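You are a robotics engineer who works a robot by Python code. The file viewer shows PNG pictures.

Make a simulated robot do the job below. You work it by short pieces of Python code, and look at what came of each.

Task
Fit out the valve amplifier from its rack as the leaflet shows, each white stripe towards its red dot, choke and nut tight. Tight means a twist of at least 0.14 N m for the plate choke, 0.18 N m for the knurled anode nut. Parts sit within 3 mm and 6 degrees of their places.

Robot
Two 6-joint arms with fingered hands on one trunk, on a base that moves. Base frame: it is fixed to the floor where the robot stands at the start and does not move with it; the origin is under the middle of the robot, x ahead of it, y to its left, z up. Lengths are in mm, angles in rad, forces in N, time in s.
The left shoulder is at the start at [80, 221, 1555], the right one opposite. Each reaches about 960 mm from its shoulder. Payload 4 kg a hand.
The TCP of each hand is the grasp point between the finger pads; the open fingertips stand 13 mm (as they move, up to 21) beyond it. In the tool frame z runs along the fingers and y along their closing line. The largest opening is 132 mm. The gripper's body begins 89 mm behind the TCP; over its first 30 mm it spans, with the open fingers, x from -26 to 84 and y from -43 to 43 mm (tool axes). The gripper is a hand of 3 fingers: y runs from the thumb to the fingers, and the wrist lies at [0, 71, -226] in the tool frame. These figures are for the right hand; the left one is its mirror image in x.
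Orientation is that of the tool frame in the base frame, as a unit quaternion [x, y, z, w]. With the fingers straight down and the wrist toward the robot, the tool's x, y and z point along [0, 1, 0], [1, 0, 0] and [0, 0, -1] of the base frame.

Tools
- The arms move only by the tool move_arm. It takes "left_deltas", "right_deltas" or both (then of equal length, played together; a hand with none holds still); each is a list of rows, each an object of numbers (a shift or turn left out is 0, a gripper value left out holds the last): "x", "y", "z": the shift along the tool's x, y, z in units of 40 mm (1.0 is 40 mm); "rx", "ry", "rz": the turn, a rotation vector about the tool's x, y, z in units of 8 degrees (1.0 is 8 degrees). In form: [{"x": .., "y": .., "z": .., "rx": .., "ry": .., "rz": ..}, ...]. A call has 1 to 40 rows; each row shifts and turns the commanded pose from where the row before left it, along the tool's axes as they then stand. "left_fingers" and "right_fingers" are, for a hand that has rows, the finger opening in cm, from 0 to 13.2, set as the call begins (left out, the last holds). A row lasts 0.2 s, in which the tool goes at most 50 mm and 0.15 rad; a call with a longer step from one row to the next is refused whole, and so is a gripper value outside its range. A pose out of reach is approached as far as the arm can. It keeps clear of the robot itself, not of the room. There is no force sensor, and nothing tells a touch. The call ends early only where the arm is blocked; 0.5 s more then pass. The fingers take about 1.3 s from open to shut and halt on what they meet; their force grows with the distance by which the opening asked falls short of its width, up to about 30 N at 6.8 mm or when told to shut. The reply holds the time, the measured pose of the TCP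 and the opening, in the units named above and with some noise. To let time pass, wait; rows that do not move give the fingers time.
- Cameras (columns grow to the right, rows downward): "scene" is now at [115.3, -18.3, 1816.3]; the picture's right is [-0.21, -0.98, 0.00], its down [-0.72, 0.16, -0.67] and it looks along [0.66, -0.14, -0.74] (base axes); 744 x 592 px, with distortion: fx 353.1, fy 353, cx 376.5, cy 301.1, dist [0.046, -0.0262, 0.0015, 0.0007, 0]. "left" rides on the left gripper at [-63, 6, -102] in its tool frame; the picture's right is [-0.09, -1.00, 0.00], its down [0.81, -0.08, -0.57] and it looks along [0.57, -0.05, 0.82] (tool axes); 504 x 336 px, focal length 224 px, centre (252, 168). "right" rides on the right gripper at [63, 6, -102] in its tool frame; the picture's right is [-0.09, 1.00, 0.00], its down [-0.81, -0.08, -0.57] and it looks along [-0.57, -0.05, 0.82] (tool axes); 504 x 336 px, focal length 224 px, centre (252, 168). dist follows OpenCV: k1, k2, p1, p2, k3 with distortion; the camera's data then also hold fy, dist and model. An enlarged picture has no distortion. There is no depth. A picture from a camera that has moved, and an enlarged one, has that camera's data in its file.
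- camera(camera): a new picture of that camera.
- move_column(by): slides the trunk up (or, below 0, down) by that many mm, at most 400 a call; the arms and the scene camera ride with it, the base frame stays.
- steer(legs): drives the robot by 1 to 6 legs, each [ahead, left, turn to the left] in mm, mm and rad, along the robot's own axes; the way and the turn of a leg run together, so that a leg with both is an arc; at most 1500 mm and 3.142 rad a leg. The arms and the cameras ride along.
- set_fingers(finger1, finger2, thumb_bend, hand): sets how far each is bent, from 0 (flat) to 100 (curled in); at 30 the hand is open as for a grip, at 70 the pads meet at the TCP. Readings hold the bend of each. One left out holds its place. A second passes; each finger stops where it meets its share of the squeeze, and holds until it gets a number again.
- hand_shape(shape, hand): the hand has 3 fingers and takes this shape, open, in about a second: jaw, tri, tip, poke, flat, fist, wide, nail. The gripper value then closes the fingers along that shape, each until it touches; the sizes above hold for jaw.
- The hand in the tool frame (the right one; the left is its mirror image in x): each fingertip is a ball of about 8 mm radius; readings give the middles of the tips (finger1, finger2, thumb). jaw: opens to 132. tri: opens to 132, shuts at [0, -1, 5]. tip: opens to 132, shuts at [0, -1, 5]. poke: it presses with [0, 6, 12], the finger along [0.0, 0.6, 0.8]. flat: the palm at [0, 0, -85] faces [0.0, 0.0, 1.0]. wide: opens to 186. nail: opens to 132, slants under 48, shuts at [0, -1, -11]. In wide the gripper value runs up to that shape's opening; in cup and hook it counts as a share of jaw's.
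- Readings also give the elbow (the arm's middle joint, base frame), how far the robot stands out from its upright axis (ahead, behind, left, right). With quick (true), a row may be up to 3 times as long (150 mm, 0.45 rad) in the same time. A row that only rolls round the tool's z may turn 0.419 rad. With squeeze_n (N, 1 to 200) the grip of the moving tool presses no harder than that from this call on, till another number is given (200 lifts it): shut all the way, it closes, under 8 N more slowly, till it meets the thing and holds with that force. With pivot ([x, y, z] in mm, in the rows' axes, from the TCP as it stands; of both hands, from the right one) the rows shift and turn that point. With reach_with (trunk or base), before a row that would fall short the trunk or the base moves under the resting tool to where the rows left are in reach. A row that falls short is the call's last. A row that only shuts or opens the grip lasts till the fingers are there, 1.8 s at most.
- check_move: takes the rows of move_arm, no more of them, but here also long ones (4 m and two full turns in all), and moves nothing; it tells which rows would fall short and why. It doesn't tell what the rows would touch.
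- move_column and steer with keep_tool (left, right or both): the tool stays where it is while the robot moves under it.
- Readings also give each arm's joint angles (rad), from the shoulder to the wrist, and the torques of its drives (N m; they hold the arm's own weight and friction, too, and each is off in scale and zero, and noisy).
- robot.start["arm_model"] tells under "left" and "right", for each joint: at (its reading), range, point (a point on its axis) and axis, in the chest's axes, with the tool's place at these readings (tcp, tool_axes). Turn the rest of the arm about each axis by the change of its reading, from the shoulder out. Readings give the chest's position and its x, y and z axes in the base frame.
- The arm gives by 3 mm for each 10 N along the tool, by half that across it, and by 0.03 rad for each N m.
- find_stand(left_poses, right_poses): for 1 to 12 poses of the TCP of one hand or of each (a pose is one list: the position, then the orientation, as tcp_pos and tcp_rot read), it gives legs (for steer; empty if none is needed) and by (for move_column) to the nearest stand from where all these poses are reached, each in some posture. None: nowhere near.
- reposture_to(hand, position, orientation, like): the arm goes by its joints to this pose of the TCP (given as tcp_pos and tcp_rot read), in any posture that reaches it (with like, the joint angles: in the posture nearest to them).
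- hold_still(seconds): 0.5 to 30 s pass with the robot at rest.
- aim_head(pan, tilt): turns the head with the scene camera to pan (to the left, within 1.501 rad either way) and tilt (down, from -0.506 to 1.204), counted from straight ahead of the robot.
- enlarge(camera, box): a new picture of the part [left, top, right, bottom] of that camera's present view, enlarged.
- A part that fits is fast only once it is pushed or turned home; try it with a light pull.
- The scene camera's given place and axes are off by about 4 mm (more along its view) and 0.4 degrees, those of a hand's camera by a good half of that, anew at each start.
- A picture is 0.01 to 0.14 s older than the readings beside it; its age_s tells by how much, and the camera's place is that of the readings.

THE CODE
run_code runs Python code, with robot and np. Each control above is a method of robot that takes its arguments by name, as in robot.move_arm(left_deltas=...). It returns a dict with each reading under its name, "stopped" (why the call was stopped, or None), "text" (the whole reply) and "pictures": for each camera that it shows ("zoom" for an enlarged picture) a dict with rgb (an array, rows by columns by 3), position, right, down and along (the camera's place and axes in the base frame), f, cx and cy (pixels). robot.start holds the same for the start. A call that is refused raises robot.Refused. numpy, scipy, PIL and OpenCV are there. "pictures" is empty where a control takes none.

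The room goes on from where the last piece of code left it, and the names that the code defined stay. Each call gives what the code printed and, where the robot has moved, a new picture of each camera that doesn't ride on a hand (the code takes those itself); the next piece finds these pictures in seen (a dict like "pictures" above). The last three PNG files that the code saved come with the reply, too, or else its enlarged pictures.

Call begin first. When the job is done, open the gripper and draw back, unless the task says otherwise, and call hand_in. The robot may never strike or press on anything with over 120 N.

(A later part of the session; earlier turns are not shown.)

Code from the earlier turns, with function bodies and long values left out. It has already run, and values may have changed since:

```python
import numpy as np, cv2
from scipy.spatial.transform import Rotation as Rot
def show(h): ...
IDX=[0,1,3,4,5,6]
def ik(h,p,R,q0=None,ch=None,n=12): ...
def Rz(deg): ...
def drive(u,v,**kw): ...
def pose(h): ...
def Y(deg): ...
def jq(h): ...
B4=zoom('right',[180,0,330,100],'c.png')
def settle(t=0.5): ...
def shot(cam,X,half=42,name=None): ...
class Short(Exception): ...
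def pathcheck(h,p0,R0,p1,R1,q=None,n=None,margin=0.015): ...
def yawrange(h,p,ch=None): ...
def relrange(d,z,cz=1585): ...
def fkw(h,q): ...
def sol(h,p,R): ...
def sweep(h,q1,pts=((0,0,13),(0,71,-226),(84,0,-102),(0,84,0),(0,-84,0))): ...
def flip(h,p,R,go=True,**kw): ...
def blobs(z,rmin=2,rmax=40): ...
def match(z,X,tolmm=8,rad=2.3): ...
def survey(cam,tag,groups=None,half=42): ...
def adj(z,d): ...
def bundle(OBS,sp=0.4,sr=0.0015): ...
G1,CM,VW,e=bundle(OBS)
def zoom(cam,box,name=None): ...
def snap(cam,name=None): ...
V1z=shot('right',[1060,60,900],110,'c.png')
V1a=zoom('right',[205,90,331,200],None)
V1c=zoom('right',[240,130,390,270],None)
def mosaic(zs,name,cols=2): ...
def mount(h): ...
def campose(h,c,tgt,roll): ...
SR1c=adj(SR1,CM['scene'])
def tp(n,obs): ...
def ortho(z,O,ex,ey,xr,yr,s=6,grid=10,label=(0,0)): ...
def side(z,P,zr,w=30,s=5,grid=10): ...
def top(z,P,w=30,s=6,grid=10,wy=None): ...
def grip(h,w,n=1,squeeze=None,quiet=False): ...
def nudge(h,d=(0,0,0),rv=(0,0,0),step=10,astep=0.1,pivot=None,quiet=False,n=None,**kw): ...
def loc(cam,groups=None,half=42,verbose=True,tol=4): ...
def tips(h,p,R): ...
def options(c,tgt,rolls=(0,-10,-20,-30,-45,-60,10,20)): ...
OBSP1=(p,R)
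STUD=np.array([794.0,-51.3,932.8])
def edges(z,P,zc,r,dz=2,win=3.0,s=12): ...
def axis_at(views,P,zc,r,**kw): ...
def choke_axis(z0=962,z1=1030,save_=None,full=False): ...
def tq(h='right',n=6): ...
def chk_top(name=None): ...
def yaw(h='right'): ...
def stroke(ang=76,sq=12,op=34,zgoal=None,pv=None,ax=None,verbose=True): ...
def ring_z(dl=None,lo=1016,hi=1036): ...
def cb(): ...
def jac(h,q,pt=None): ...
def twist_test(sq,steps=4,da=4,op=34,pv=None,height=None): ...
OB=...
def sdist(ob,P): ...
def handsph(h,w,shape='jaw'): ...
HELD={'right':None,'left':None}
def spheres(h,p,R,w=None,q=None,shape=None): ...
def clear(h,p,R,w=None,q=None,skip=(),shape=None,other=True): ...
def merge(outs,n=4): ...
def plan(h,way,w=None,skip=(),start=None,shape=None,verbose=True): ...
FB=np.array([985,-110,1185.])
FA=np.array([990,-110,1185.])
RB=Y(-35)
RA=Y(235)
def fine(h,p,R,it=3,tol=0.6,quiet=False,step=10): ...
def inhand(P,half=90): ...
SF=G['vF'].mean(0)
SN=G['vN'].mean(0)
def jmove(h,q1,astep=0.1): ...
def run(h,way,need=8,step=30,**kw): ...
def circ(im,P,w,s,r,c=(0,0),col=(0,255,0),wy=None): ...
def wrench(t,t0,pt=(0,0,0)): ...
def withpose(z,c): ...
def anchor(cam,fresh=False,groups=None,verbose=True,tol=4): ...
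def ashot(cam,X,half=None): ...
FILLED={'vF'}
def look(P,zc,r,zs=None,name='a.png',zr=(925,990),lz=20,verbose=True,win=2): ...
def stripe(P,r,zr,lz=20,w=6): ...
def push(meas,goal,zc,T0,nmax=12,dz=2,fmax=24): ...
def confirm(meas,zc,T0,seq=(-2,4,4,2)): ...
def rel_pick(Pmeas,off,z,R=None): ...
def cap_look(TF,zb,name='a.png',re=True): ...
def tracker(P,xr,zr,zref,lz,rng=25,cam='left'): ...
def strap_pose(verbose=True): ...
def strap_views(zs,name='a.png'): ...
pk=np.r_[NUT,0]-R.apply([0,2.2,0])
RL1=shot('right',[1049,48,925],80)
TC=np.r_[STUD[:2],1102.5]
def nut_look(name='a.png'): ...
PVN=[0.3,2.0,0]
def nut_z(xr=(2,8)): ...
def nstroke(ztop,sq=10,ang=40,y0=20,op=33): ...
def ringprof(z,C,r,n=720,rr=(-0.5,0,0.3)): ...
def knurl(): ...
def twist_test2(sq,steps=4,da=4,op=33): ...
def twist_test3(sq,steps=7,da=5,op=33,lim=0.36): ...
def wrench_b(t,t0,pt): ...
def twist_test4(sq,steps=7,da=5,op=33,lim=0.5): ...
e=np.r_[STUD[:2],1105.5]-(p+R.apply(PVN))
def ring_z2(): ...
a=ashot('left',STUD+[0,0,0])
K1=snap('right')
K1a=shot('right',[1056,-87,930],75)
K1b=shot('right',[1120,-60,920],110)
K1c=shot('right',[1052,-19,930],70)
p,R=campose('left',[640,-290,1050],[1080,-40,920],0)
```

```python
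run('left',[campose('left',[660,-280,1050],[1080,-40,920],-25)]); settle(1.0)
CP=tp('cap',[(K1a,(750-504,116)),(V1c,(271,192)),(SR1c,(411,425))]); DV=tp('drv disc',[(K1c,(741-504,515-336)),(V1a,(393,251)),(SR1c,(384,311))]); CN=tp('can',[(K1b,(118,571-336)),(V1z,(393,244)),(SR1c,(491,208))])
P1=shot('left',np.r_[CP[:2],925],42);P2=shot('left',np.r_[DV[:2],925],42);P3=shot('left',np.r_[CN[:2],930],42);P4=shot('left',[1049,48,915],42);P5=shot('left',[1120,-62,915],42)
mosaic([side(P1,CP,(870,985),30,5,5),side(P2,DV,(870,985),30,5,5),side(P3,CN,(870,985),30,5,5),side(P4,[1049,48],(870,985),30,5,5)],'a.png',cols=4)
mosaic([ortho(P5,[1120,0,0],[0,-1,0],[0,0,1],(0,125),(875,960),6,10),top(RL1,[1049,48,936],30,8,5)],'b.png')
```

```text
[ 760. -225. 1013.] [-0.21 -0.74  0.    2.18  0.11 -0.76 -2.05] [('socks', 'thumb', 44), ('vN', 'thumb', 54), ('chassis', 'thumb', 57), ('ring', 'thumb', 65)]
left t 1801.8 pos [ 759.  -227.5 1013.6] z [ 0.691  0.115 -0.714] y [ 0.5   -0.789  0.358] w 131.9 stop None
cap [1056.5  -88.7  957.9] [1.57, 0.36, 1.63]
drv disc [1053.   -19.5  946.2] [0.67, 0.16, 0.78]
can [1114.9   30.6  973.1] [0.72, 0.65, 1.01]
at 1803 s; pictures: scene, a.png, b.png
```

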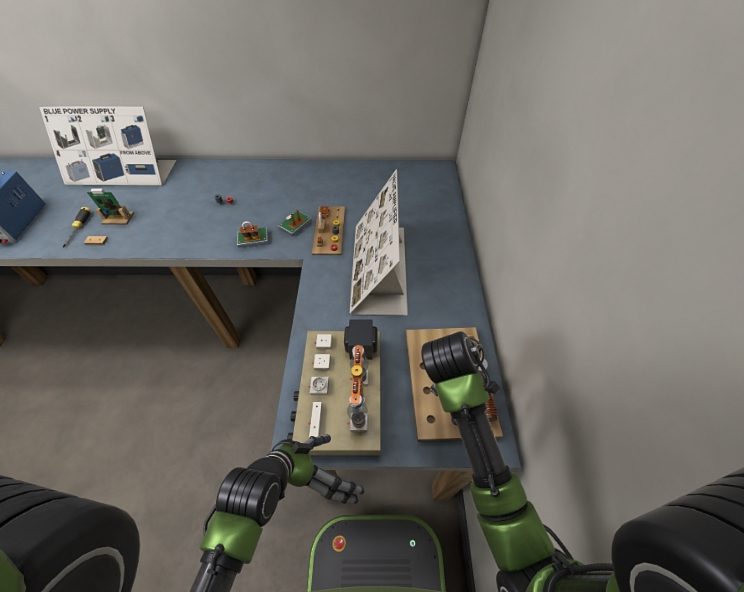

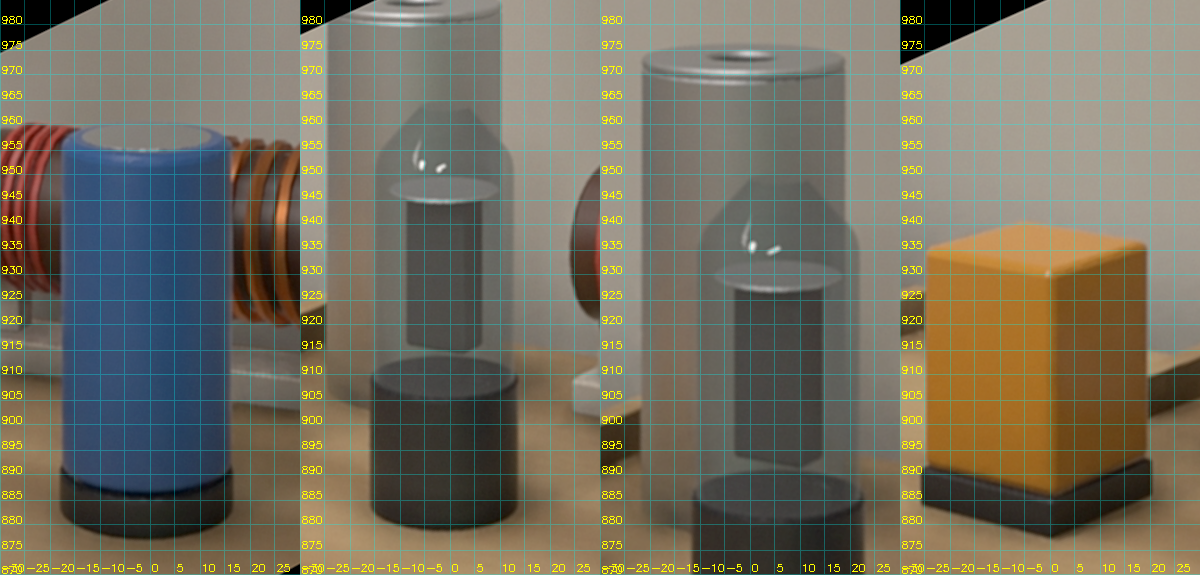

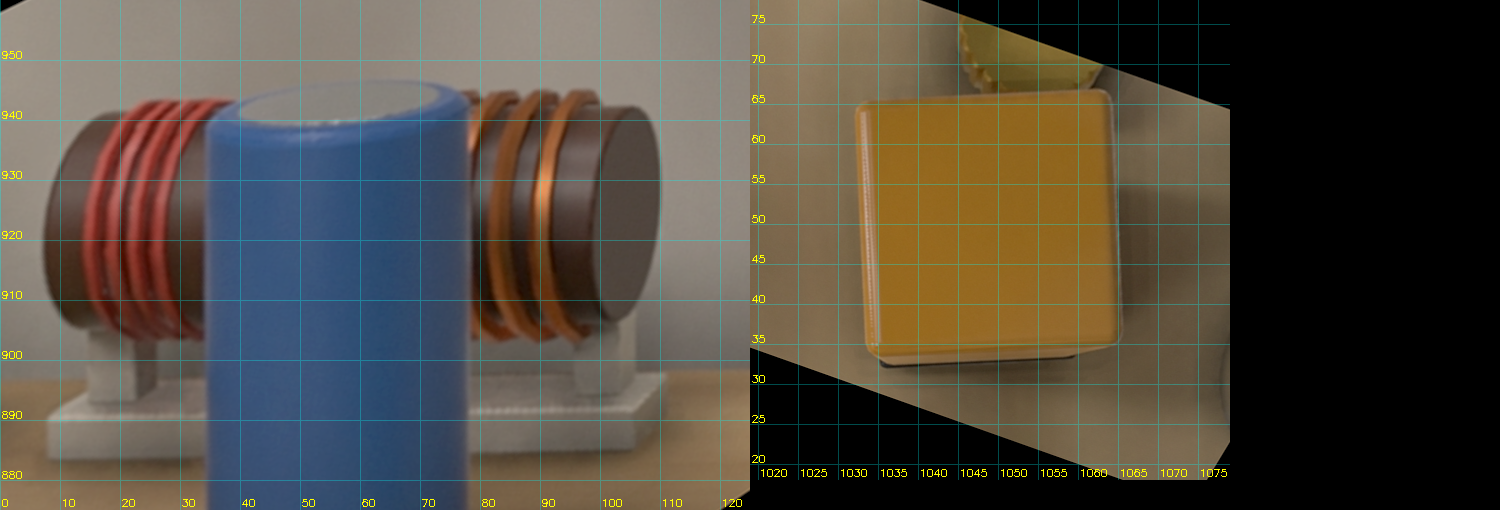

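```python
OB['cap']=('cyl',[1056.3,-88],17.5,884,958); OB['drv']=('cyl',[1052.5,-18.8],15,884,963); OB['relay']=('box',[1031,32.5,884],[1067,68,936]); OB['can']=('cyl',[1114.6,31.3],20.5,884,974.5); OB['coil']=('box',[1099,-110,884],[1145,-8,945.5])
r=drive(740,-490,keep_tool='right'); show('right'); show('left')
SC=np.array([684.04,121.73,933.7]); SRy=np.array([684.05,55.72,933.7]); SD=np.array([684.05,-14.24,933.8])
for c in ([490,30,990],[490,-10,995],[500,-40,995]):
    print(c); options(c,[684,85,950],(-10,-20,-30,-45))
```

```text
base [ 743.8 -491.5   90. ] None
right t 1805.3 pos [1007.9  -70.1 1079.7] z [-0.001  0.002 -1.   ] y [-0.702 -0.712 -0.001] w 45.4 stop None
left t 1805.3 pos [ 660.1 -224.5 1013.8] z [ 0.691  0.114 -0.713] y [ 0.499 -0.79   0.357] w 131.9 stop None
[490, 30, 990]
-10 [602.  61. 960.] tips [[632.0, -7.0, 973.0], [615.0, -13.0, 956.0], [587.0, 134.0, 950.0]] None no ik at 1.00 from [ 0.12 -0.07  0.    1.55  0.65 -0.81 -2.93]
-20 [602.  60. 960.] tips [[633.0, -4.0, 985.0], [618.0, -13.0, 969.0], [585.0, 129.0, 937.0]] [ 0.14  0.11  0.    1.34  0.64 -0.9  -2.89] ok
-30 [603.  59. 961.] tips [[634.0, 1.0, 997.0], [620.0, -11.0, 982.0], [585.0, 123.0, 926.0]] [ 0.15  0.17  0.    1.26  0.59 -1.02 -2.75] ok
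-45 [603.  58. 962.] tips [[634.0, 12.0, 1013.0], [622.0, -4.0, 1001.0], [586.0, 110.0, 911.0]] [ 0.16  0.28  0.    1.09  0.55 -1.17 -2.6 ] ok
[490, -10, 995]
-10 [594.  40. 964.] tips [[636.0, -21.0, 977.0], [621.0, -30.0, 960.0], [566.0, 109.0, 953.0]] [ 0.12 -0.08  0.    1.54  0.55 -0.69 -2.81] ok
-20 [595.  39. 964.] tips [[637.0, -18.0, 989.0], [623.0, -30.0, 973.0], [566.0, 105.0, 941.0]] [ 0.14 -0.02  0.    1.5   0.5  -0.84 -2.66] ok
-30 [596.  38. 965.] tips [[637.0, -13.0, 1001.0], [625.0, -27.0, 986.0], [566.0, 98.0, 930.0]] [ 0.16  0.04  0.    1.44  0.48 -0.97 -2.55] ok
-45 [596.  37. 966.] tips [[635.0, -2.0, 1017.0], [626.0, -20.0, 1005.0], [569.0, 85.0, 915.0]] [ 0.18  0.13  0.    1.31  0.49 -1.15 -2.41] ok
[500, -40, 995]
-10 [597.  25. 965.] tips [[646.0, -31.0, 977.0], [632.0, -41.0, 961.0], [559.0, 89.0, 954.0]] [ 0.08 -0.17  0.    1.63  0.36 -0.6  -2.54] ok
-20 [597.  24. 965.] tips [[647.0, -27.0, 990.0], [635.0, -41.0, 974.0], [559.0, 84.0, 942.0]] [ 0.11 -0.12  0.    1.6   0.37 -0.76 -2.44] ok
-30 [598.  23. 965.] tips [[646.0, -22.0, 1002.0], [636.0, -38.0, 987.0], [561.0, 78.0, 930.0]] [ 0.14 -0.06  0.    1.55  0.4  -0.91 -2.37] ok
-45 [599.  22. 966.] tips [[643.0, -11.0, 1018.0], [636.0, -31.0, 1005.0], [565.0, 66.0, 916.0]] [ 0.18  0.03  0.    1.44  0.45 -1.11 -2.26] ok
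at 1805 s; pictures: scene
```

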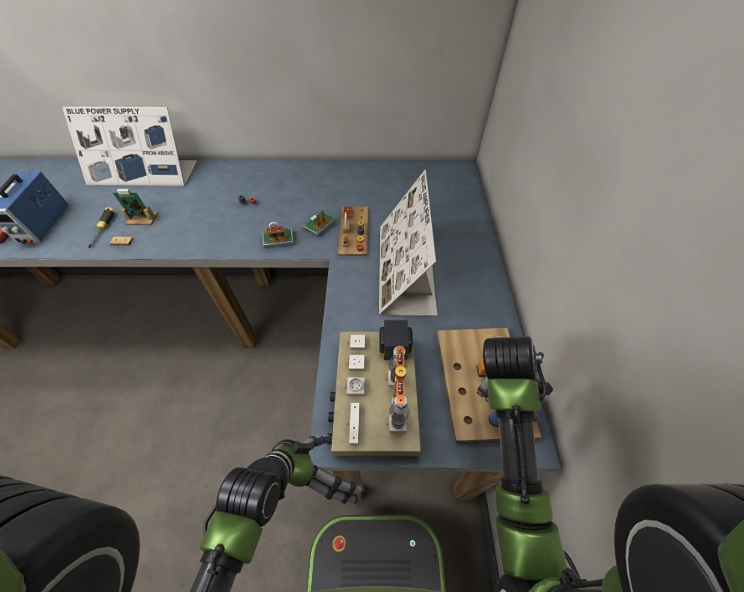

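```python
OBSP3=campose('left',[465,-10,1000],[684,85,950],-18)
run('left',[([560,-130,1020],OBSP3[1]),(OBSP3[0]+[0,0,30],OBSP3[1]),OBSP3+(10,)]); settle(1.0); anchor('left',True)
grip('right',52)
CPP=np.array([1056.3,-88]); R=Y(183); pk=np.r_[CPP,0]-R.apply([0,2.3,0])
run('right',[(pk+[0,0,1030],Y(195)),(pk+[0,0,985],R,15)]); plan('right',[(pk+[0,0,942],R)],skip=('cap',))
fine('right',pk+[0,0,980],R); a=shot('right',np.r_[CPP,950],70)
mosaic([top(a,np.r_[CPP,957.7],30,8,5),snap('right'),snap('left')],'a.png',cols=3)
```

```text
[ 560. -130. 1020.] [ 0.43 -0.45  0.    2.03  0.66 -1.08 -2.97] [('socks', 'thumb', 59), ('chassis', 'thumb', 59), ('knobs', 'thumb', 75), ('ring', 'thumb', 125)]
  [572.  35. 999.] [ 0.21 -0.03  0.    1.61  0.54 -0.96 -2.75] [('ring', 'finger', 83), ('chassis', 'finger', 83), ('socks', 'finger', 87), ('knobs', 'finger', 95)]
  [572.  35. 969.] [ 0.21 -0.02  0.    1.51  0.58 -0.88 -2.81] [('chassis', 'finger', 56), ('ring', 'finger', 62), ('knobs', 'finger', 65), ('socks', 'finger', 67)]
left t 1806.6 pos [ 601.1 -167.4 1018.4] z [ 0.694  0.117 -0.71 ] y [ 0.434 -0.855  0.284] w 131.9 stop None
Traceback (most recent call last):
  File "code127", line 3, in <module>
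    run('left',[([560,-130,1020],OBSP3[1]),(OBSP3[0]+[0,0,30],OBSP3[1]),OBSP3+(10,)]); settle(1.0); anchor('left',True)
    ~~~^^^^^^^^^^^^^^^^^^^^^^^^^^^^^^^^^^^^^^^^^^^^^^^^^^^^^^^^^^^^^^^^^^^^^^^^^^^^^^
  File "code57", line 15, in run
    else: goto(h,leg[0],leg[1],step=leg[2] if len(leg)>2 else step,quiet=True,check=False)
          ~~~~^^^^^^^^^^^^^^^^^^^^^^^^^^^^^^^^^^^^^^^^^^^^^^^^^^^^^^^^^^^^^^^^^^^^^^^^^^^^
  File "code18", line 27, in goto
    show(h); sync(h); raise Short(str(r['stopped'])+' '+str(bad))
                      ^^^^^^^^^^^^^^^^^^^^^^^^^^^^^^^^^^^^^^^^^^^
Short: None ["left hand out of reach, approached as far as the arm can: row 4 (row 4: the arm would meet the robot's body; short by 27.0 mm and 0.035 rad)"]
at 1807 s; pictures: scene
```

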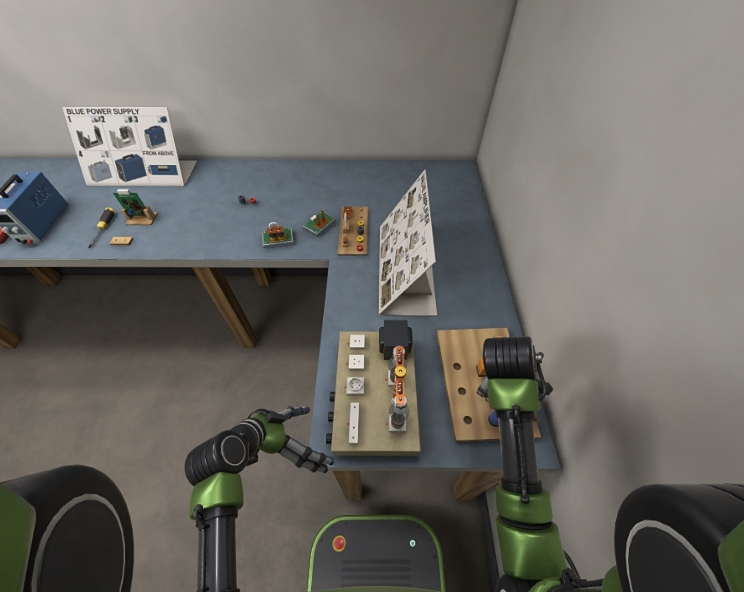

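```python
run('left',[([600,-60,1030],pose('left')[1]),(OBSP3[0]+[0,0,30],OBSP3[1]),OBSP3+(10,)]); settle(1.0); anchor('left',True)
grip('right',52)
CPP=np.array([1056.3,-88]); R=Y(183); pk=np.r_[CPP,0]-R.apply([0,2.3,0])
run('right',[(pk+[0,0,1030],Y(195)),(pk+[0,0,985],R,15)]); plan('right',[(pk+[0,0,942],R)],skip=('cap',))
fine('right',pk+[0,0,980],R); a=shot('right',np.r_[CPP,950],70)
mosaic([top(a,np.r_[CPP,957.7],30,8,5),snap('right'),snap('left')],'a.png',cols=3)
```

```text
[ 600.  -60. 1030.] [ 0.16 -0.3   0.    1.96  0.43 -1.03 -2.57] [('chassis', 'thumb', 87), ('knobs', 'thumb', 91), ('socks', 'finger', 97), ('ring', 'thumb', 101)]
  [572.  35. 999.] [ 0.21 -0.03  0.    1.61  0.55 -0.95 -2.75] [('ring', 'finger', 83), ('chassis', 'finger', 83), ('socks', 'finger', 87), ('knobs', 'finger', 95)]
  [572.  35. 969.] [ 0.21 -0.02  0.    1.51  0.58 -0.88 -2.81] [('chassis', 'finger', 56), ('ring', 'finger', 62), ('knobs', 'finger', 65), ('socks', 'finger', 67)]
left t 1810.5 pos [573.4  34.9 969.6] z [ 0.7    0.117 -0.704] y [ 0.384 -0.893  0.233] w 131.9 stop None
left holes {'cap': 2, 'relay': 3, 'coil': 1} err [0.17 0.19] d [-0.2087 -0.5219  0.5989  0.0006 -0.0009  0.0008]
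w 52.2 bend [54.0, 54.0, 54.0] tips [[12.1, 34.2, 5.1], [-12.1, 34.0, 4.5], [-0.1, -34.8, 3.6]] None
  [1059.  -88. 1030.] [ 0.1  -0.19  0.    2.01 -0.65 -1.54 -2.  ] [('cap', 'held', 53), ('drv', 'held', 69), ('coil', 'thumb', 72), ('wall', 'thumb', 82)]
  [1059.  -88.  985.] [ 0.09 -0.16  0.    1.85 -0.69 -1.57 -1.75] [('cap', 'held', 8), ('coil', 'thumb', 27), ('drv', 'held', 44), ('wall', 'thumb', 80)]
right t 1815.0 pos [1058.5  -90.2  983.7] z [-0.001 -0.002 -1.   ] y [-0.999 -0.047  0.001] w 52.2 stop None
  [1059.  -88.  942.] [ 0.09 -0.16  0.    1.72 -0.69 -1.48 -1.67] [('coil', 'thumb', -6), ('rack', 'held', 39), ('drv', 'held', 41), ('table', 'held', 72)]
right t 1818.4 pos [1058.   -86.6  979.7] z [-0.002  0.001 -1.   ] y [-0.998 -0.055  0.002] w 52.2 stop None
at 1818 s; pictures: scene, a.png
```

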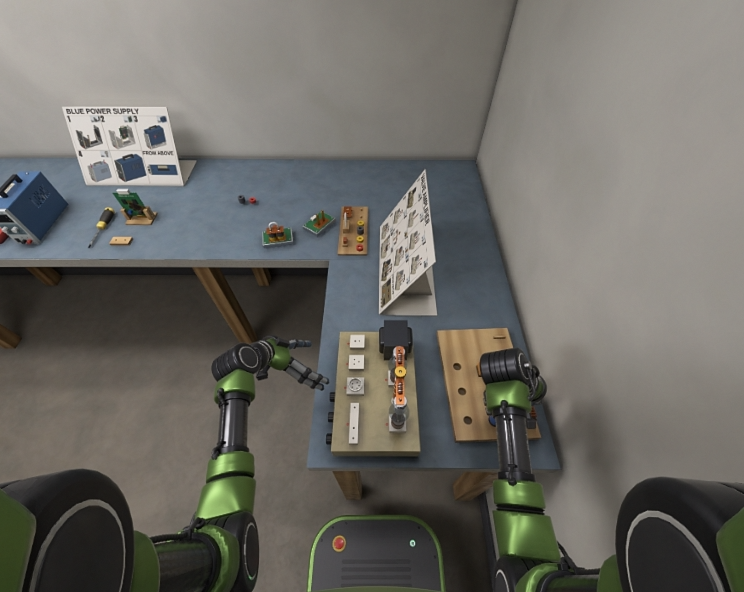

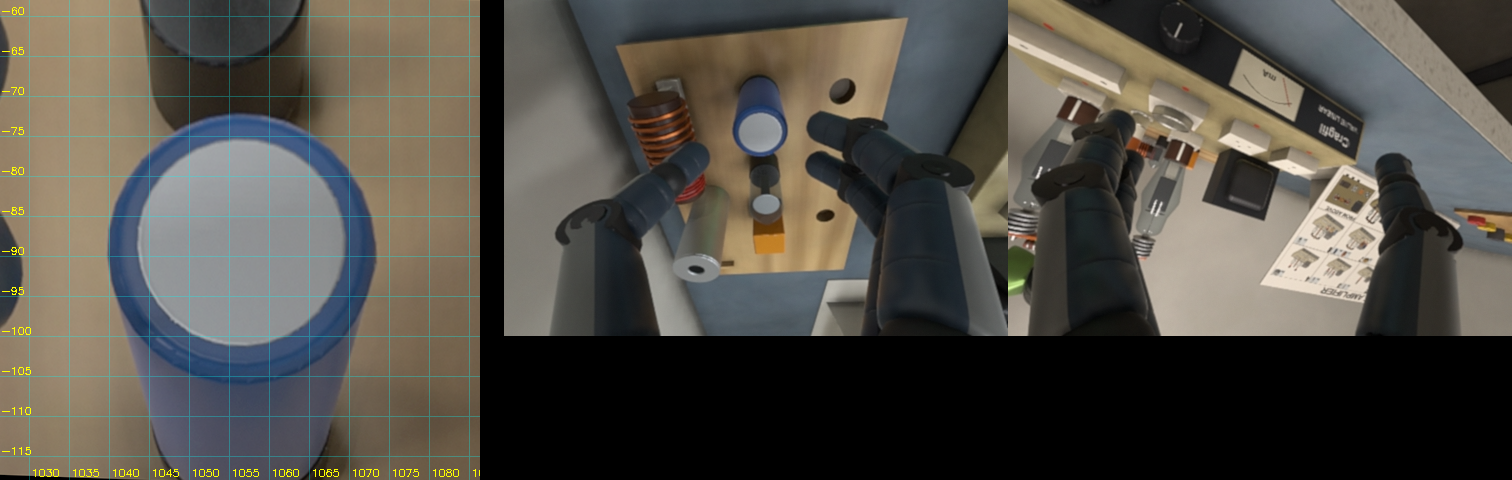

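```python
HELD['right']=None
CO=shot('right',[1122,-70,924],100)
mosaic([top(CO,[1122,-60,924],35,5,5,wy=60),top(SR1c,[1122,-60,924],35,5,5,wy=60),top(adj(B4,CM['right']),[1122,-60,924],35,5,5,wy=60)],'b.png',cols=3)
_sd=sdist
def sdist(ob,P):
    if ob[0]=='cylv':  # axis along v: (u,z), r, v0, v1
        q=np.stack([np.linalg.norm(P[...,[0,2]]-np.array(ob[1]),axis=-1)-ob[2],np.maximum(ob[3]-P[...,1],P[...,1]-ob[4])],-1)
        return np.linalg.norm(np.maximum(q,0),axis=-1)+np.minimum(q.max(-1),0)
    return _sd(ob,P)
grip('right',46)
```

```text
w 43.6 bend [57.0, 57.0, 57.0] tips [[12.4, 29.5, 4.4], [-11.5, 29.2, 5.0], [0.2, -29.6, 3.9]] None
at 1819 s; pictures: scene, b.png
```

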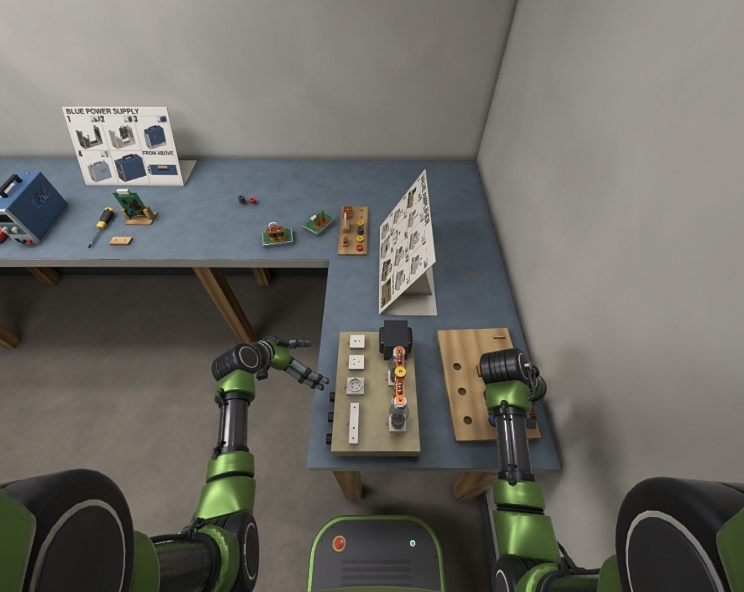

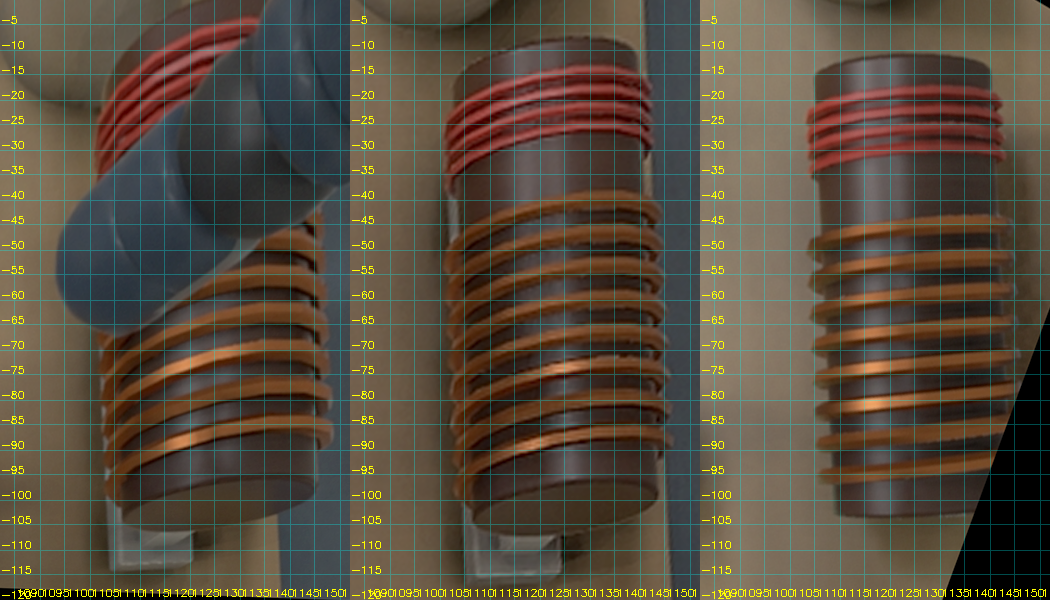

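```python
OB['coil']=('cylv',[1124.5,924],22.5,-104,-11); OB['coilbase']=('box',[1112,-110,884],[1137,-6,905])
print(merge([clear('right',pk+[0,0,949],R,46,None,('cap',))]))
rel_pick(np.array([1056.6,-88.2]),2.0,949)
h0=inhand([0,2,0]); grip('right',0,squeeze=22); settle(0.5); h1=inhand([0,2,0])
nudge('right',[0,0,8],step=2,quiet=True); nudge('right',[0,0,27],step=5); settle(0.5); h2=inhand([0,2,0])
mosaic([h0,h1,h2,snap('right')],'a.png')
```

```text
[('coil', 'thumb', 9), ('coilbase', 'thumb', 37), ('drv', 'finger', 40), ('rack', 'finger', 51)]
right t 1822.0 pos [1059.4  -88.9  950.4] z [-0.002  0.001 -1.   ] y [-0.998 -0.055  0.002] w 44.7 stop None
w 26.8 bend [62.0, 62.0, 62.0] tips [[11.8, 20.4, 4.6], [-11.6, 21.1, 4.4], [-0.1, -20.7, 3.0]] None
right t 1826.8 pos [1059.1  -89.   984.5] z [-0.002  0.001 -1.   ] y [-0.998 -0.055  0.002] w 26.8 stop None
at 1827 s; pictures: scene, a.png
```

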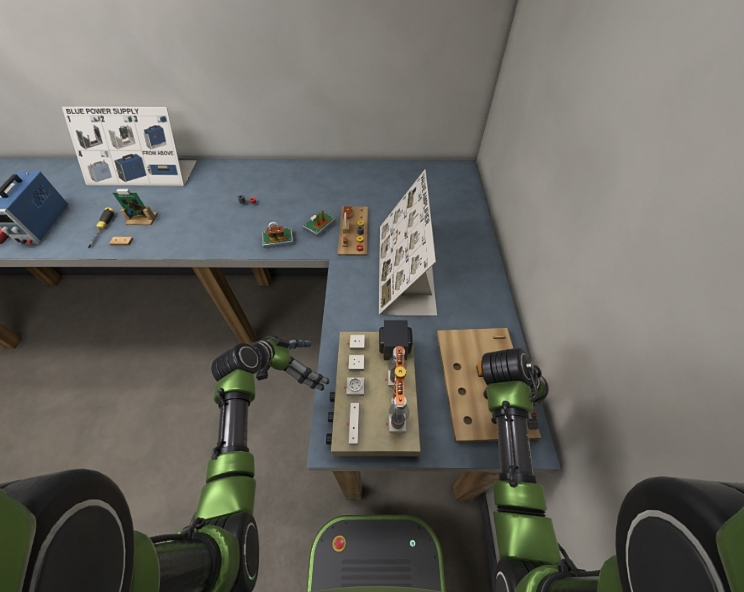

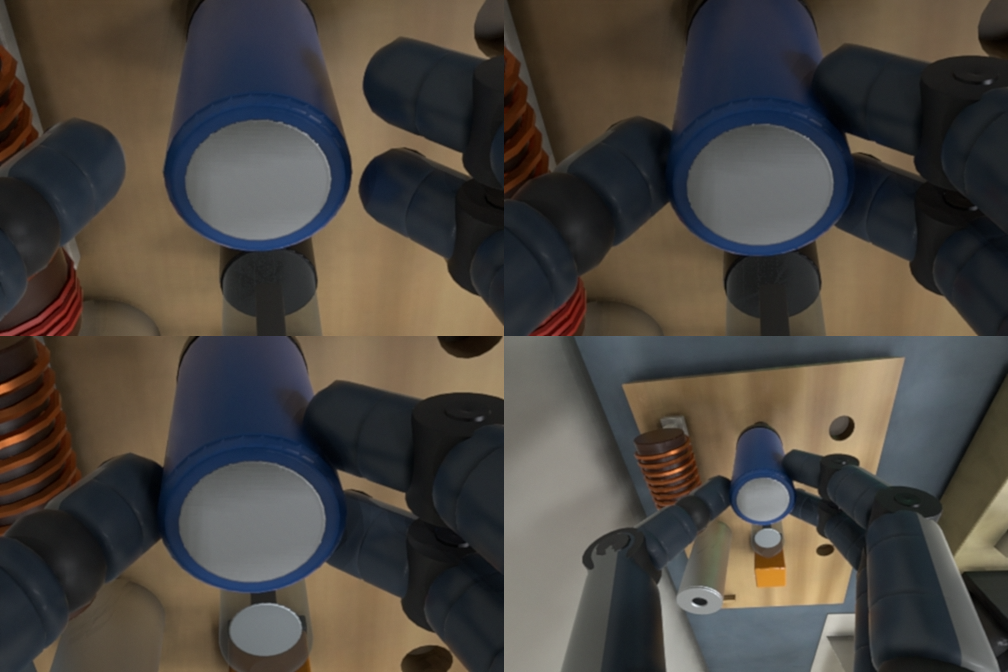

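```python
HELD['right']=[(0,2,z,r) for z,r in [(5,17.5),(25,17.5),(50,17.5),(72,9)]]; OB.pop('cap')
RP=Y(0); pl=SC*[1,1,0]-RP.apply([0,2.0,0])
run('right',[([1050,-88,1070],Y(200)),(FA,RA),('j',FB,RB),([900,100,1130],Y(-10)),(pl+[0,0,1115],RP),(pl+[0,0,1035],RP,15)],step=25)
fine('right',pl+[0,0,1022],RP); print(jq('right'))
o,a,b=look(SC,965,17,975,win=3,zr=(925,985),lz=15)
a2=ashot('left',SC+[0,0,60]); print(edges(a2,SC,1000,17,win=3)[:2],edges(b,SC,1005,17,win=3)[:2])
mosaic([side(a2,SC,(970,1030),25,9,5),side(b,SC,(900,1060),40,4,10)],'b.png')
```

```text
[1050.  -88. 1070.] [ 0.08 -0.19  0.    2.12 -0.63 -1.6  -2.12] [('rack', 'held', 32), ('coil', 'held', 32), ('drv', 'held', 38), ('coilbase', 'held', 50)]
  [ 990. -110. 1185.] [-0.04 -0.2   0.    2.5  -0.41 -1.71 -2.67] [('drv', 'held', 65), ('coil', 'held', 87), ('wall', 'thumb', 106), ('rack', 'held', 116)]
  [ 985. -110. 1185.] [ 0.31 -0.11  0.    2.42  0.72 -1.96  2.28] [('nutF', 'held', 85), ('resF', 'held', 88), ('strap', 'held', 94), ('capF', 'held', 95)]
  [ 900.  100. 1130.] [ 0.02  0.37  0.    1.62  0.71 -1.8   1.96] [('bells', 'held', 80), ('trafo', 'held', 84), ('vF', 'held', 95), ('wall', 'wrist', 102)]
  [ 682.  122. 1115.] [-0.37  0.56  0.    1.27  0.64 -1.55  2.02] [('trafo', 'held', 37), ('bells', 'held', 46), ('vF', 'held', 60), ('capF', 'held', 70)]
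  [ 682.  122. 1035.] [-0.37  0.55  0.    1.06  0.66 -1.37  1.89] [('socks', 'held', 20), ('chassis', 'held', 36), ('bells', 'held', 44), ('trafo', 'finger', 50)]
right t 1848.6 pos [ 682.9  120.6 1037. ] z [-0.002  0.004 -1.   ] y [ 1.     0.006 -0.002] w 26.6 stop None
right t 1851.8 pos [ 680.3  121.3 1021.1] z [ 0.002 -0.001 -1.   ] y [1.    0.004 0.002] w 26.6 stop None
[-0.372, 0.536, 0.0, 1.051, 0.661, -1.344, 1.871]
lat 0.97 -0.51 w 33.82 33.91 off [-0.36 -1.36] axes [ 0.52 -0.85  0.  ] [0.99 0.11 0.  ]
(np.float64(0.7956920406709358), np.float64(33.63648526281999)) (np.float64(-1.3193306752351157), np.float64(33.33279312393628))
at 1852 s; pictures: scene, a.png, b.png
```

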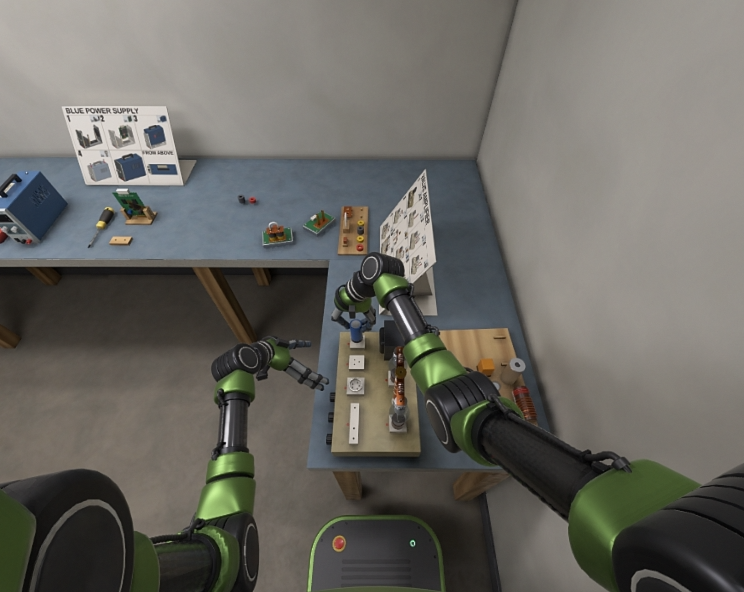

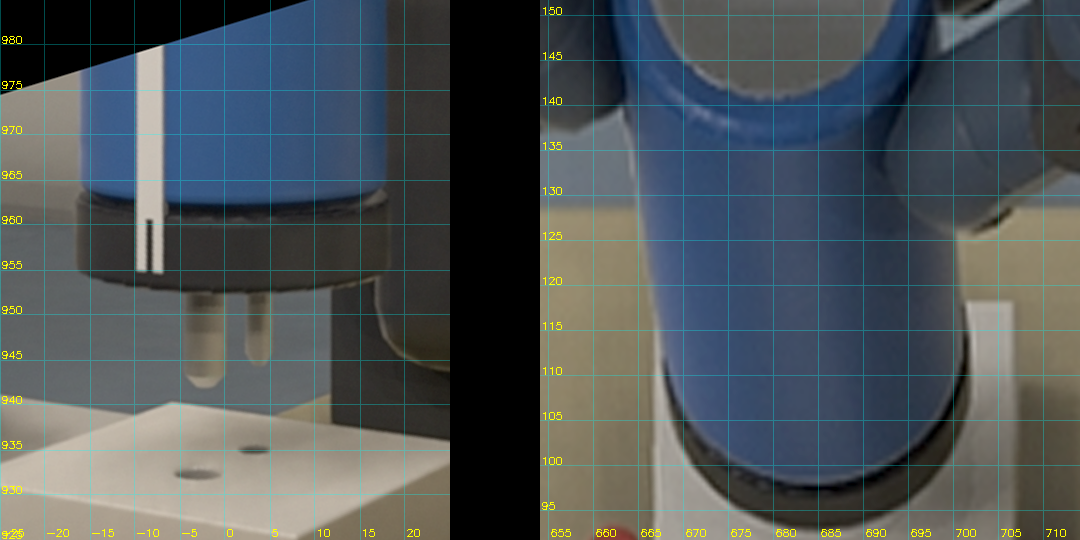

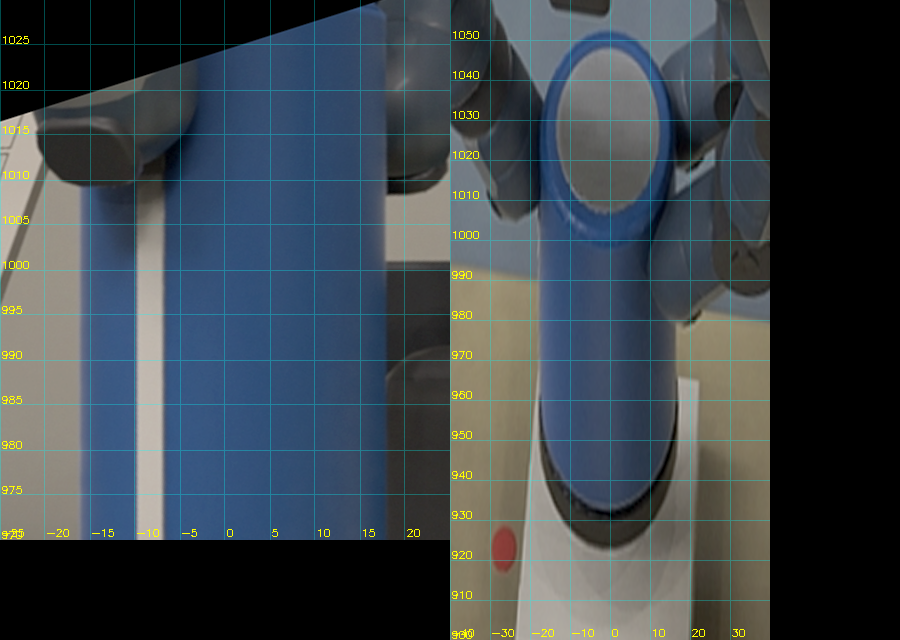

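```python
nudge('right',[0.2,1.05,-7.5],[0,0,-1.0],pivot=[0,2,78],step=4); settle(1.0)
o,a,b=look(SC,960,17,965,win=2,zr=(925,985),lz=10)
if np.linalg.norm(o)>0.5:
    nudge('right',np.r_[-o*0.75,0]); settle(1.0); o,a,b=look(SC,960,17,965,win=2,zr=(925,985),lz=10)
```

```text
right t 1852.7 pos [ 681.5  122.7 1013.4] z [ 0.003 -0.003 -1.   ] y [ 1.    -0.016  0.003] w 26.6 stop None
lat 0.05 -0.83 w 34.51 33.74 off [-0.78 -0.53] axes [ 0.52 -0.85  0.  ] [0.99 0.11 0.  ]
right t 1854.2 pos [ 681.3  123.2 1013.8] z [ 0.003 -0.003 -1.   ] y [ 1.    -0.016  0.003] w 26.6 stop None
lat 0.38 0.19 w 34.16 34.24 off [ 0.22 -0.31] axes [ 0.52 -0.85  0.  ] [0.99 0.11 0.  ]
at 1855 s; pictures: scene, a.png
```

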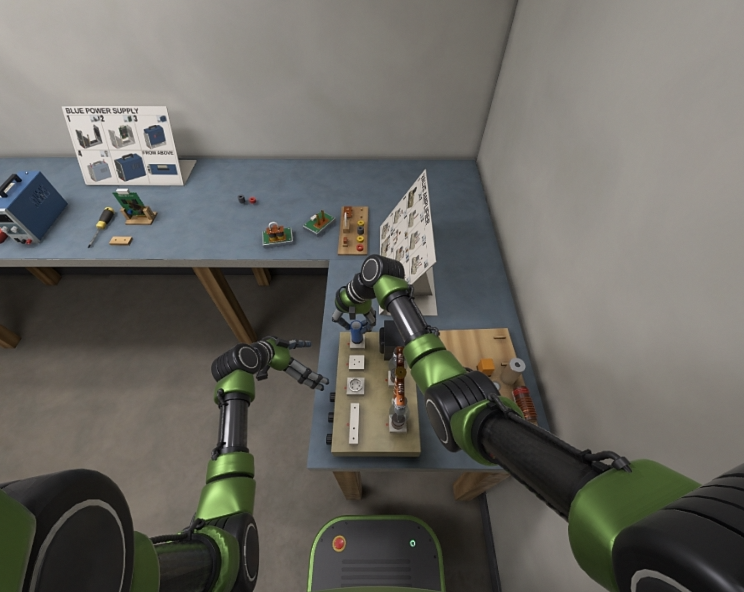

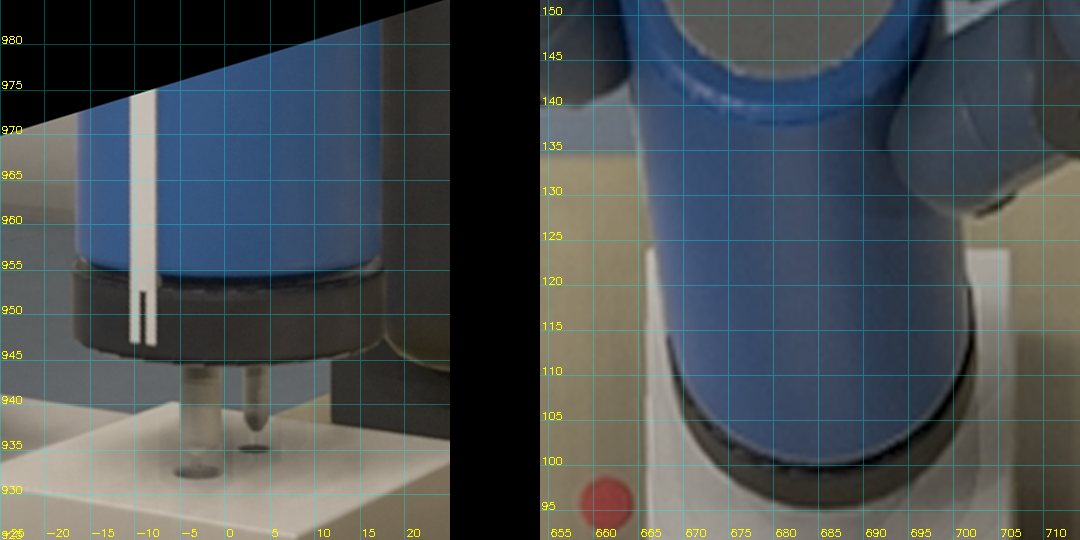

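```python
meas=tracker(SC,(-15,-2),(945.5,960),948.2,8,rng=18)
s,a=meas(); T0=tq(n=8); zc=s['top']; pics=[]
for i in range(3):
    nudge('right',[0,0,-1.6],quiet=True); settle(0.5); zc-=1.6; s,a=meas(); print(round(zc,2),s,wrench(tq(),T0)); pics.append(side(a,SC,(925,965),25,7,5))
    if s['top']-zc>1.5: break
if s['top']-zc<1.5:
    FILLED.add('cap'); zc,s,a=push(meas,934.3,zc,T0,nmax=11,fmax=22); pics.append(side(a,SC,(925,965),25,7,5))
mosaic(pics,'a.png',cols=4)
```

```text
946.6 {'lat': -0.12, 'top': 947.08, 'sc': 1.0} [ 0.57 -1.46  0.95  0.37  0.06 -0.14]
945.0 {'lat': -0.25, 'top': 945.83, 'sc': 1.0} [ 0.92 -1.37  0.6   0.3   0.14 -0.15]
943.4 {'lat': -0.25, 'top': 944.08, 'sc': 1.0} [-0.6   0.75 -2.07 -0.09  0.01  0.01]
941.4 {'lat': -0.25, 'top': 943.08, 'sc': 0.99} [ 0.87 -1.49 -2.43  0.43  0.15 -0.14] [ 682.7  123.4 1007.3]
939.4 {'lat': -0.12, 'top': 940.7, 'sc': 0.99} [ 0.78 -0.22 -3.32  0.07  0.1   0.01] [ 682.9  123.1 1006. ]
937.4 {'lat': -0.25, 'top': 940.08, 'sc': 0.99} [-0.48  2.   -6.73 -0.39 -0.04  0.1 ] [ 682.5  122.7 1005.2]
935.4 {'lat': -0.12, 'top': 939.45, 'sc': 0.99} [-0.15  0.69 -7.64 -0.12  0.02  0.06] [ 681.9  123.3 1004. ]
933.4 {'lat': -0.25, 'top': 938.58, 'sc': 0.99} [ -0.98   3.33 -11.77  -0.73   0.02   0.24] [ 681.9  122.2 1003.3]
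931.4 {'lat': -0.62, 'top': 937.58, 'sc': 0.99} [ -2.12   3.93 -13.94  -0.81  -0.11   0.27] [ 681.4  124.1 1002.8]
929.4 {'lat': -0.5, 'top': 933.58, 'sc': 0.99} [ -1.93   2.83 -10.66  -0.66  -0.16   0.2 ] [ 682.5  123.  1000.9]
at 1887 s; pictures: scene, a.png
```

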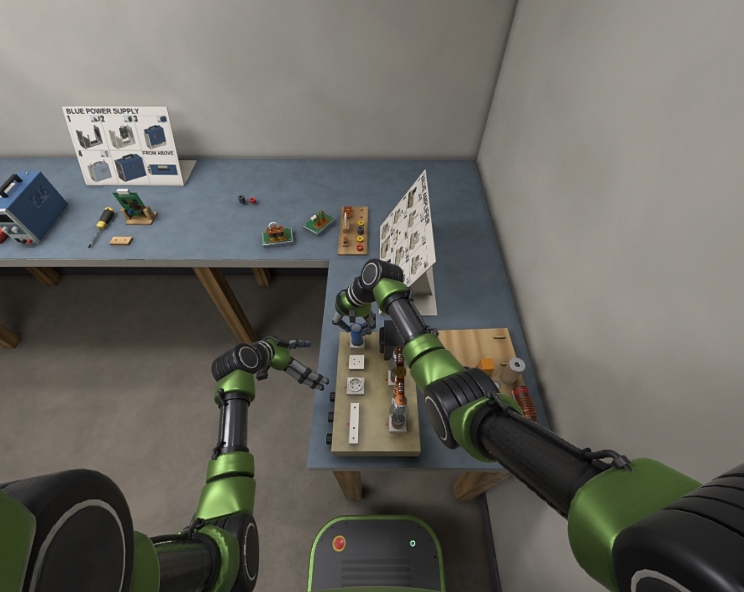

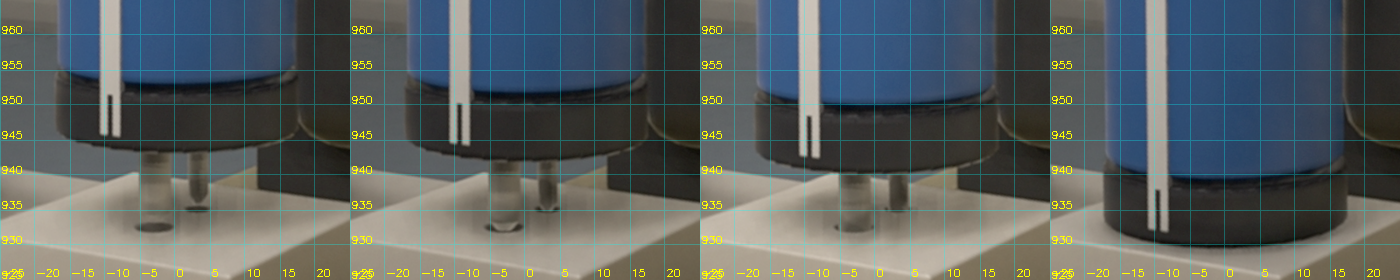

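```python
zc,s,a=confirm(meas,zc,T0,seq=(-2,4,3.5,2))
nudge('right',[0,0,-2],quiet=True); grip('right',50); HELD['right']=None; nudge('right',[0,0,60],step=12); settle(0.5)
OB['capac']=('cyl',SC[:2],17.5,934,1008)
s,a=meas(); print(s); mosaic([side(a,SC,(925,965),25,7,5)],'a.png')
RL=np.array([1048.8,50.2]); 
for tilt in (0,10,15,20):
    for z in (926,930):
        Rr=Rz(2.7)*Rot.from_euler('x',-tilt,degrees=True)*Y(180); p=np.r_[RL,z-4.5]-Rr.apply([0,0,4.5]); s_=[q for q in ik('right',p,Rr) if q[5]<0 and q[3]>.3]
        print(tilt,z,Rr.apply([0,0,1]).round(2),[q.round(2) for q in s_],merge([clear('right',p,Rr,44,s_[0] if s_ else None,('relay',))],3))
```

```text
927.4 {'lat': -0.5, 'top': 933.45, 'sc': 0.99} [ -1.91   4.35 -13.85  -0.76  -0.05   0.22]
931.4 {'lat': -0.25, 'top': 933.58, 'sc': 0.99} [-0.46  2.64 -6.96 -0.56 -0.1   0.19]
934.9 {'lat': -0.25, 'top': 933.7, 'sc': 0.99} [ 0.68  1.8   2.94 -0.26  0.09  0.09]
936.9 {'lat': -0.25, 'top': 933.95, 'sc': 0.99} [ 2.16 -4.38 10.75  1.06  0.29 -0.31]
w 49.7 bend [55.0, 55.0, 55.0] tips [[11.9, 33.1, 5.3], [-12.0, 33.5, 4.8], [0.1, -34.2, 4.3]] None
right t 1901.7 pos [ 682.3  123.1 1060.2] z [ 0.    -0.003 -1.   ] y [ 1.    -0.019  0.   ] w 49.5 stop None
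{'lat': -0.25, 'top': 933.95, 'sc': 0.99}
0 926 [ 0.  0. -1.] [array([ 0.05,  0.23,  0.  ,  1.23, -0.7 , -1.43, -1.57])] [('can', 'thumb', -8), ('rack', 'finger', 28), ('bar2', 'thumb', 33)]
0 930 [ 0.  0. -1.] [array([ 0.05,  0.23,  0.  ,  1.24, -0.7 , -1.44, -1.57])] [('can', 'thumb', -8), ('rack', 'finger', 32), ('bar2', 'thumb', 36)]
10 926 [ 0.01 -0.17 -0.98] [array([ 0.04,  0.36,  0.  ,  1.03, -0.71, -1.51, -1.63])] [('can', 'thumb', 0), ('rack', 'finger', 26), ('bar2', 'thumb', 33)]
10 930 [ 0.01 -0.17 -0.98] [array([ 0.04,  0.36,  0.  ,  1.04, -0.71, -1.52, -1.64])] [('can', 'thumb', 0), ('rack', 'finger', 30), ('bar2', 'thumb', 36)]
15 926 [ 0.01 -0.26 -0.97] [array([ 0.04,  0.44,  0.  ,  0.89, -0.72, -1.54, -1.64])] [('can', 'thumb', 4), ('rack', 'finger', 25), ('bar2', 'thumb', 33)]
15 930 [ 0.01 -0.26 -0.97] [array([ 0.04,  0.43,  0.  ,  0.91, -0.71, -1.55, -1.65])] [('can', 'thumb', 4), ('rack', 'finger', 29), ('bar2', 'thumb', 36)]
20 926 [ 0.02 -0.34 -0.94] [array([ 0.03,  0.53,  0.  ,  0.72, -0.72, -1.55, -1.64])] [('can', 'thumb', 7), ('rack', 'finger', 24), ('bar2', 'thumb', 33)]
20 930 [ 0.02 -0.34 -0.94] [array([ 0.03,  0.52,  0.  ,  0.74, -0.72, -1.56, -1.66])] [('can', 'thumb', 7), ('rack', 'finger', 28), ('bar2', 'thumb', 36)]
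at 1902 s; pictures: scene, a.png
```

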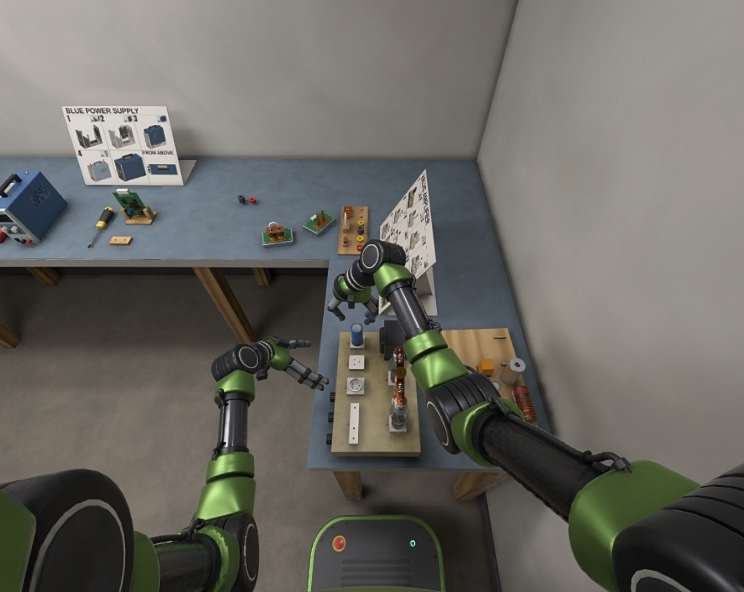

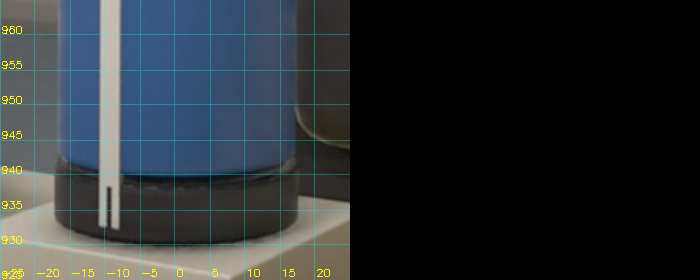

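```python
print(OB.keys())
show('right'); show('left')
```

```text
dict_keys(['wall', 'table', 'chassis', 'knobs', 'trafo', 'bells', 'socks', 'socks2', 'ring', 'choke', 'chokestud', 'rack', 'leaflet', 'drv', 'relay', 'can', 'coil', 'vF', 'vFt', 'vN', 'vNt', 'bar1', 'bar2', 'capF', 'capFp', 'capN', 'capNp', 'strap', 'resF', 'resN', 'nutF', 'coilbase', 'capac'])
right t 1902.2 pos [ 682.6  123.4 1060.2] z [-0.001 -0.004 -1.   ] y [ 1.    -0.019 -0.001] w 49.5 stop None
left t 1902.2 pos [571.9  34.2 969.9] z [ 0.7    0.12  -0.705] y [ 0.386 -0.893  0.232] w 131.9 stop None
at 1902 s; pictures: none, as the robot has not moved
```

```python
print(OB['can'],OB['relay'],OB['drv'],OB['coil'],OB['coilbase'],OB['capac'],OB['leaflet'],OB['ring'])
c=snap('scene','a.png')
```

```text
('cyl', [1114.6, 31.3], 20.5, 884, 974.5) ('box', [1031, 32.5, 884], [1067, 68, 936]) ('cyl', [1052.5, -18.8], 15, 884, 963) ('cylv', [1124.5, 924], 22.5, -104, -11) ('box', [1112, -110, 884], [1137, -6, 905]) ('cyl', array([684.04, 121.73]), 17.5, 934, 1008) ('box', [740, 262, 850], [960, 760, 1120]) ('cyl', [684.5, -14.2], 19, 934, 947)
at 1902 s; pictures: a.png
```

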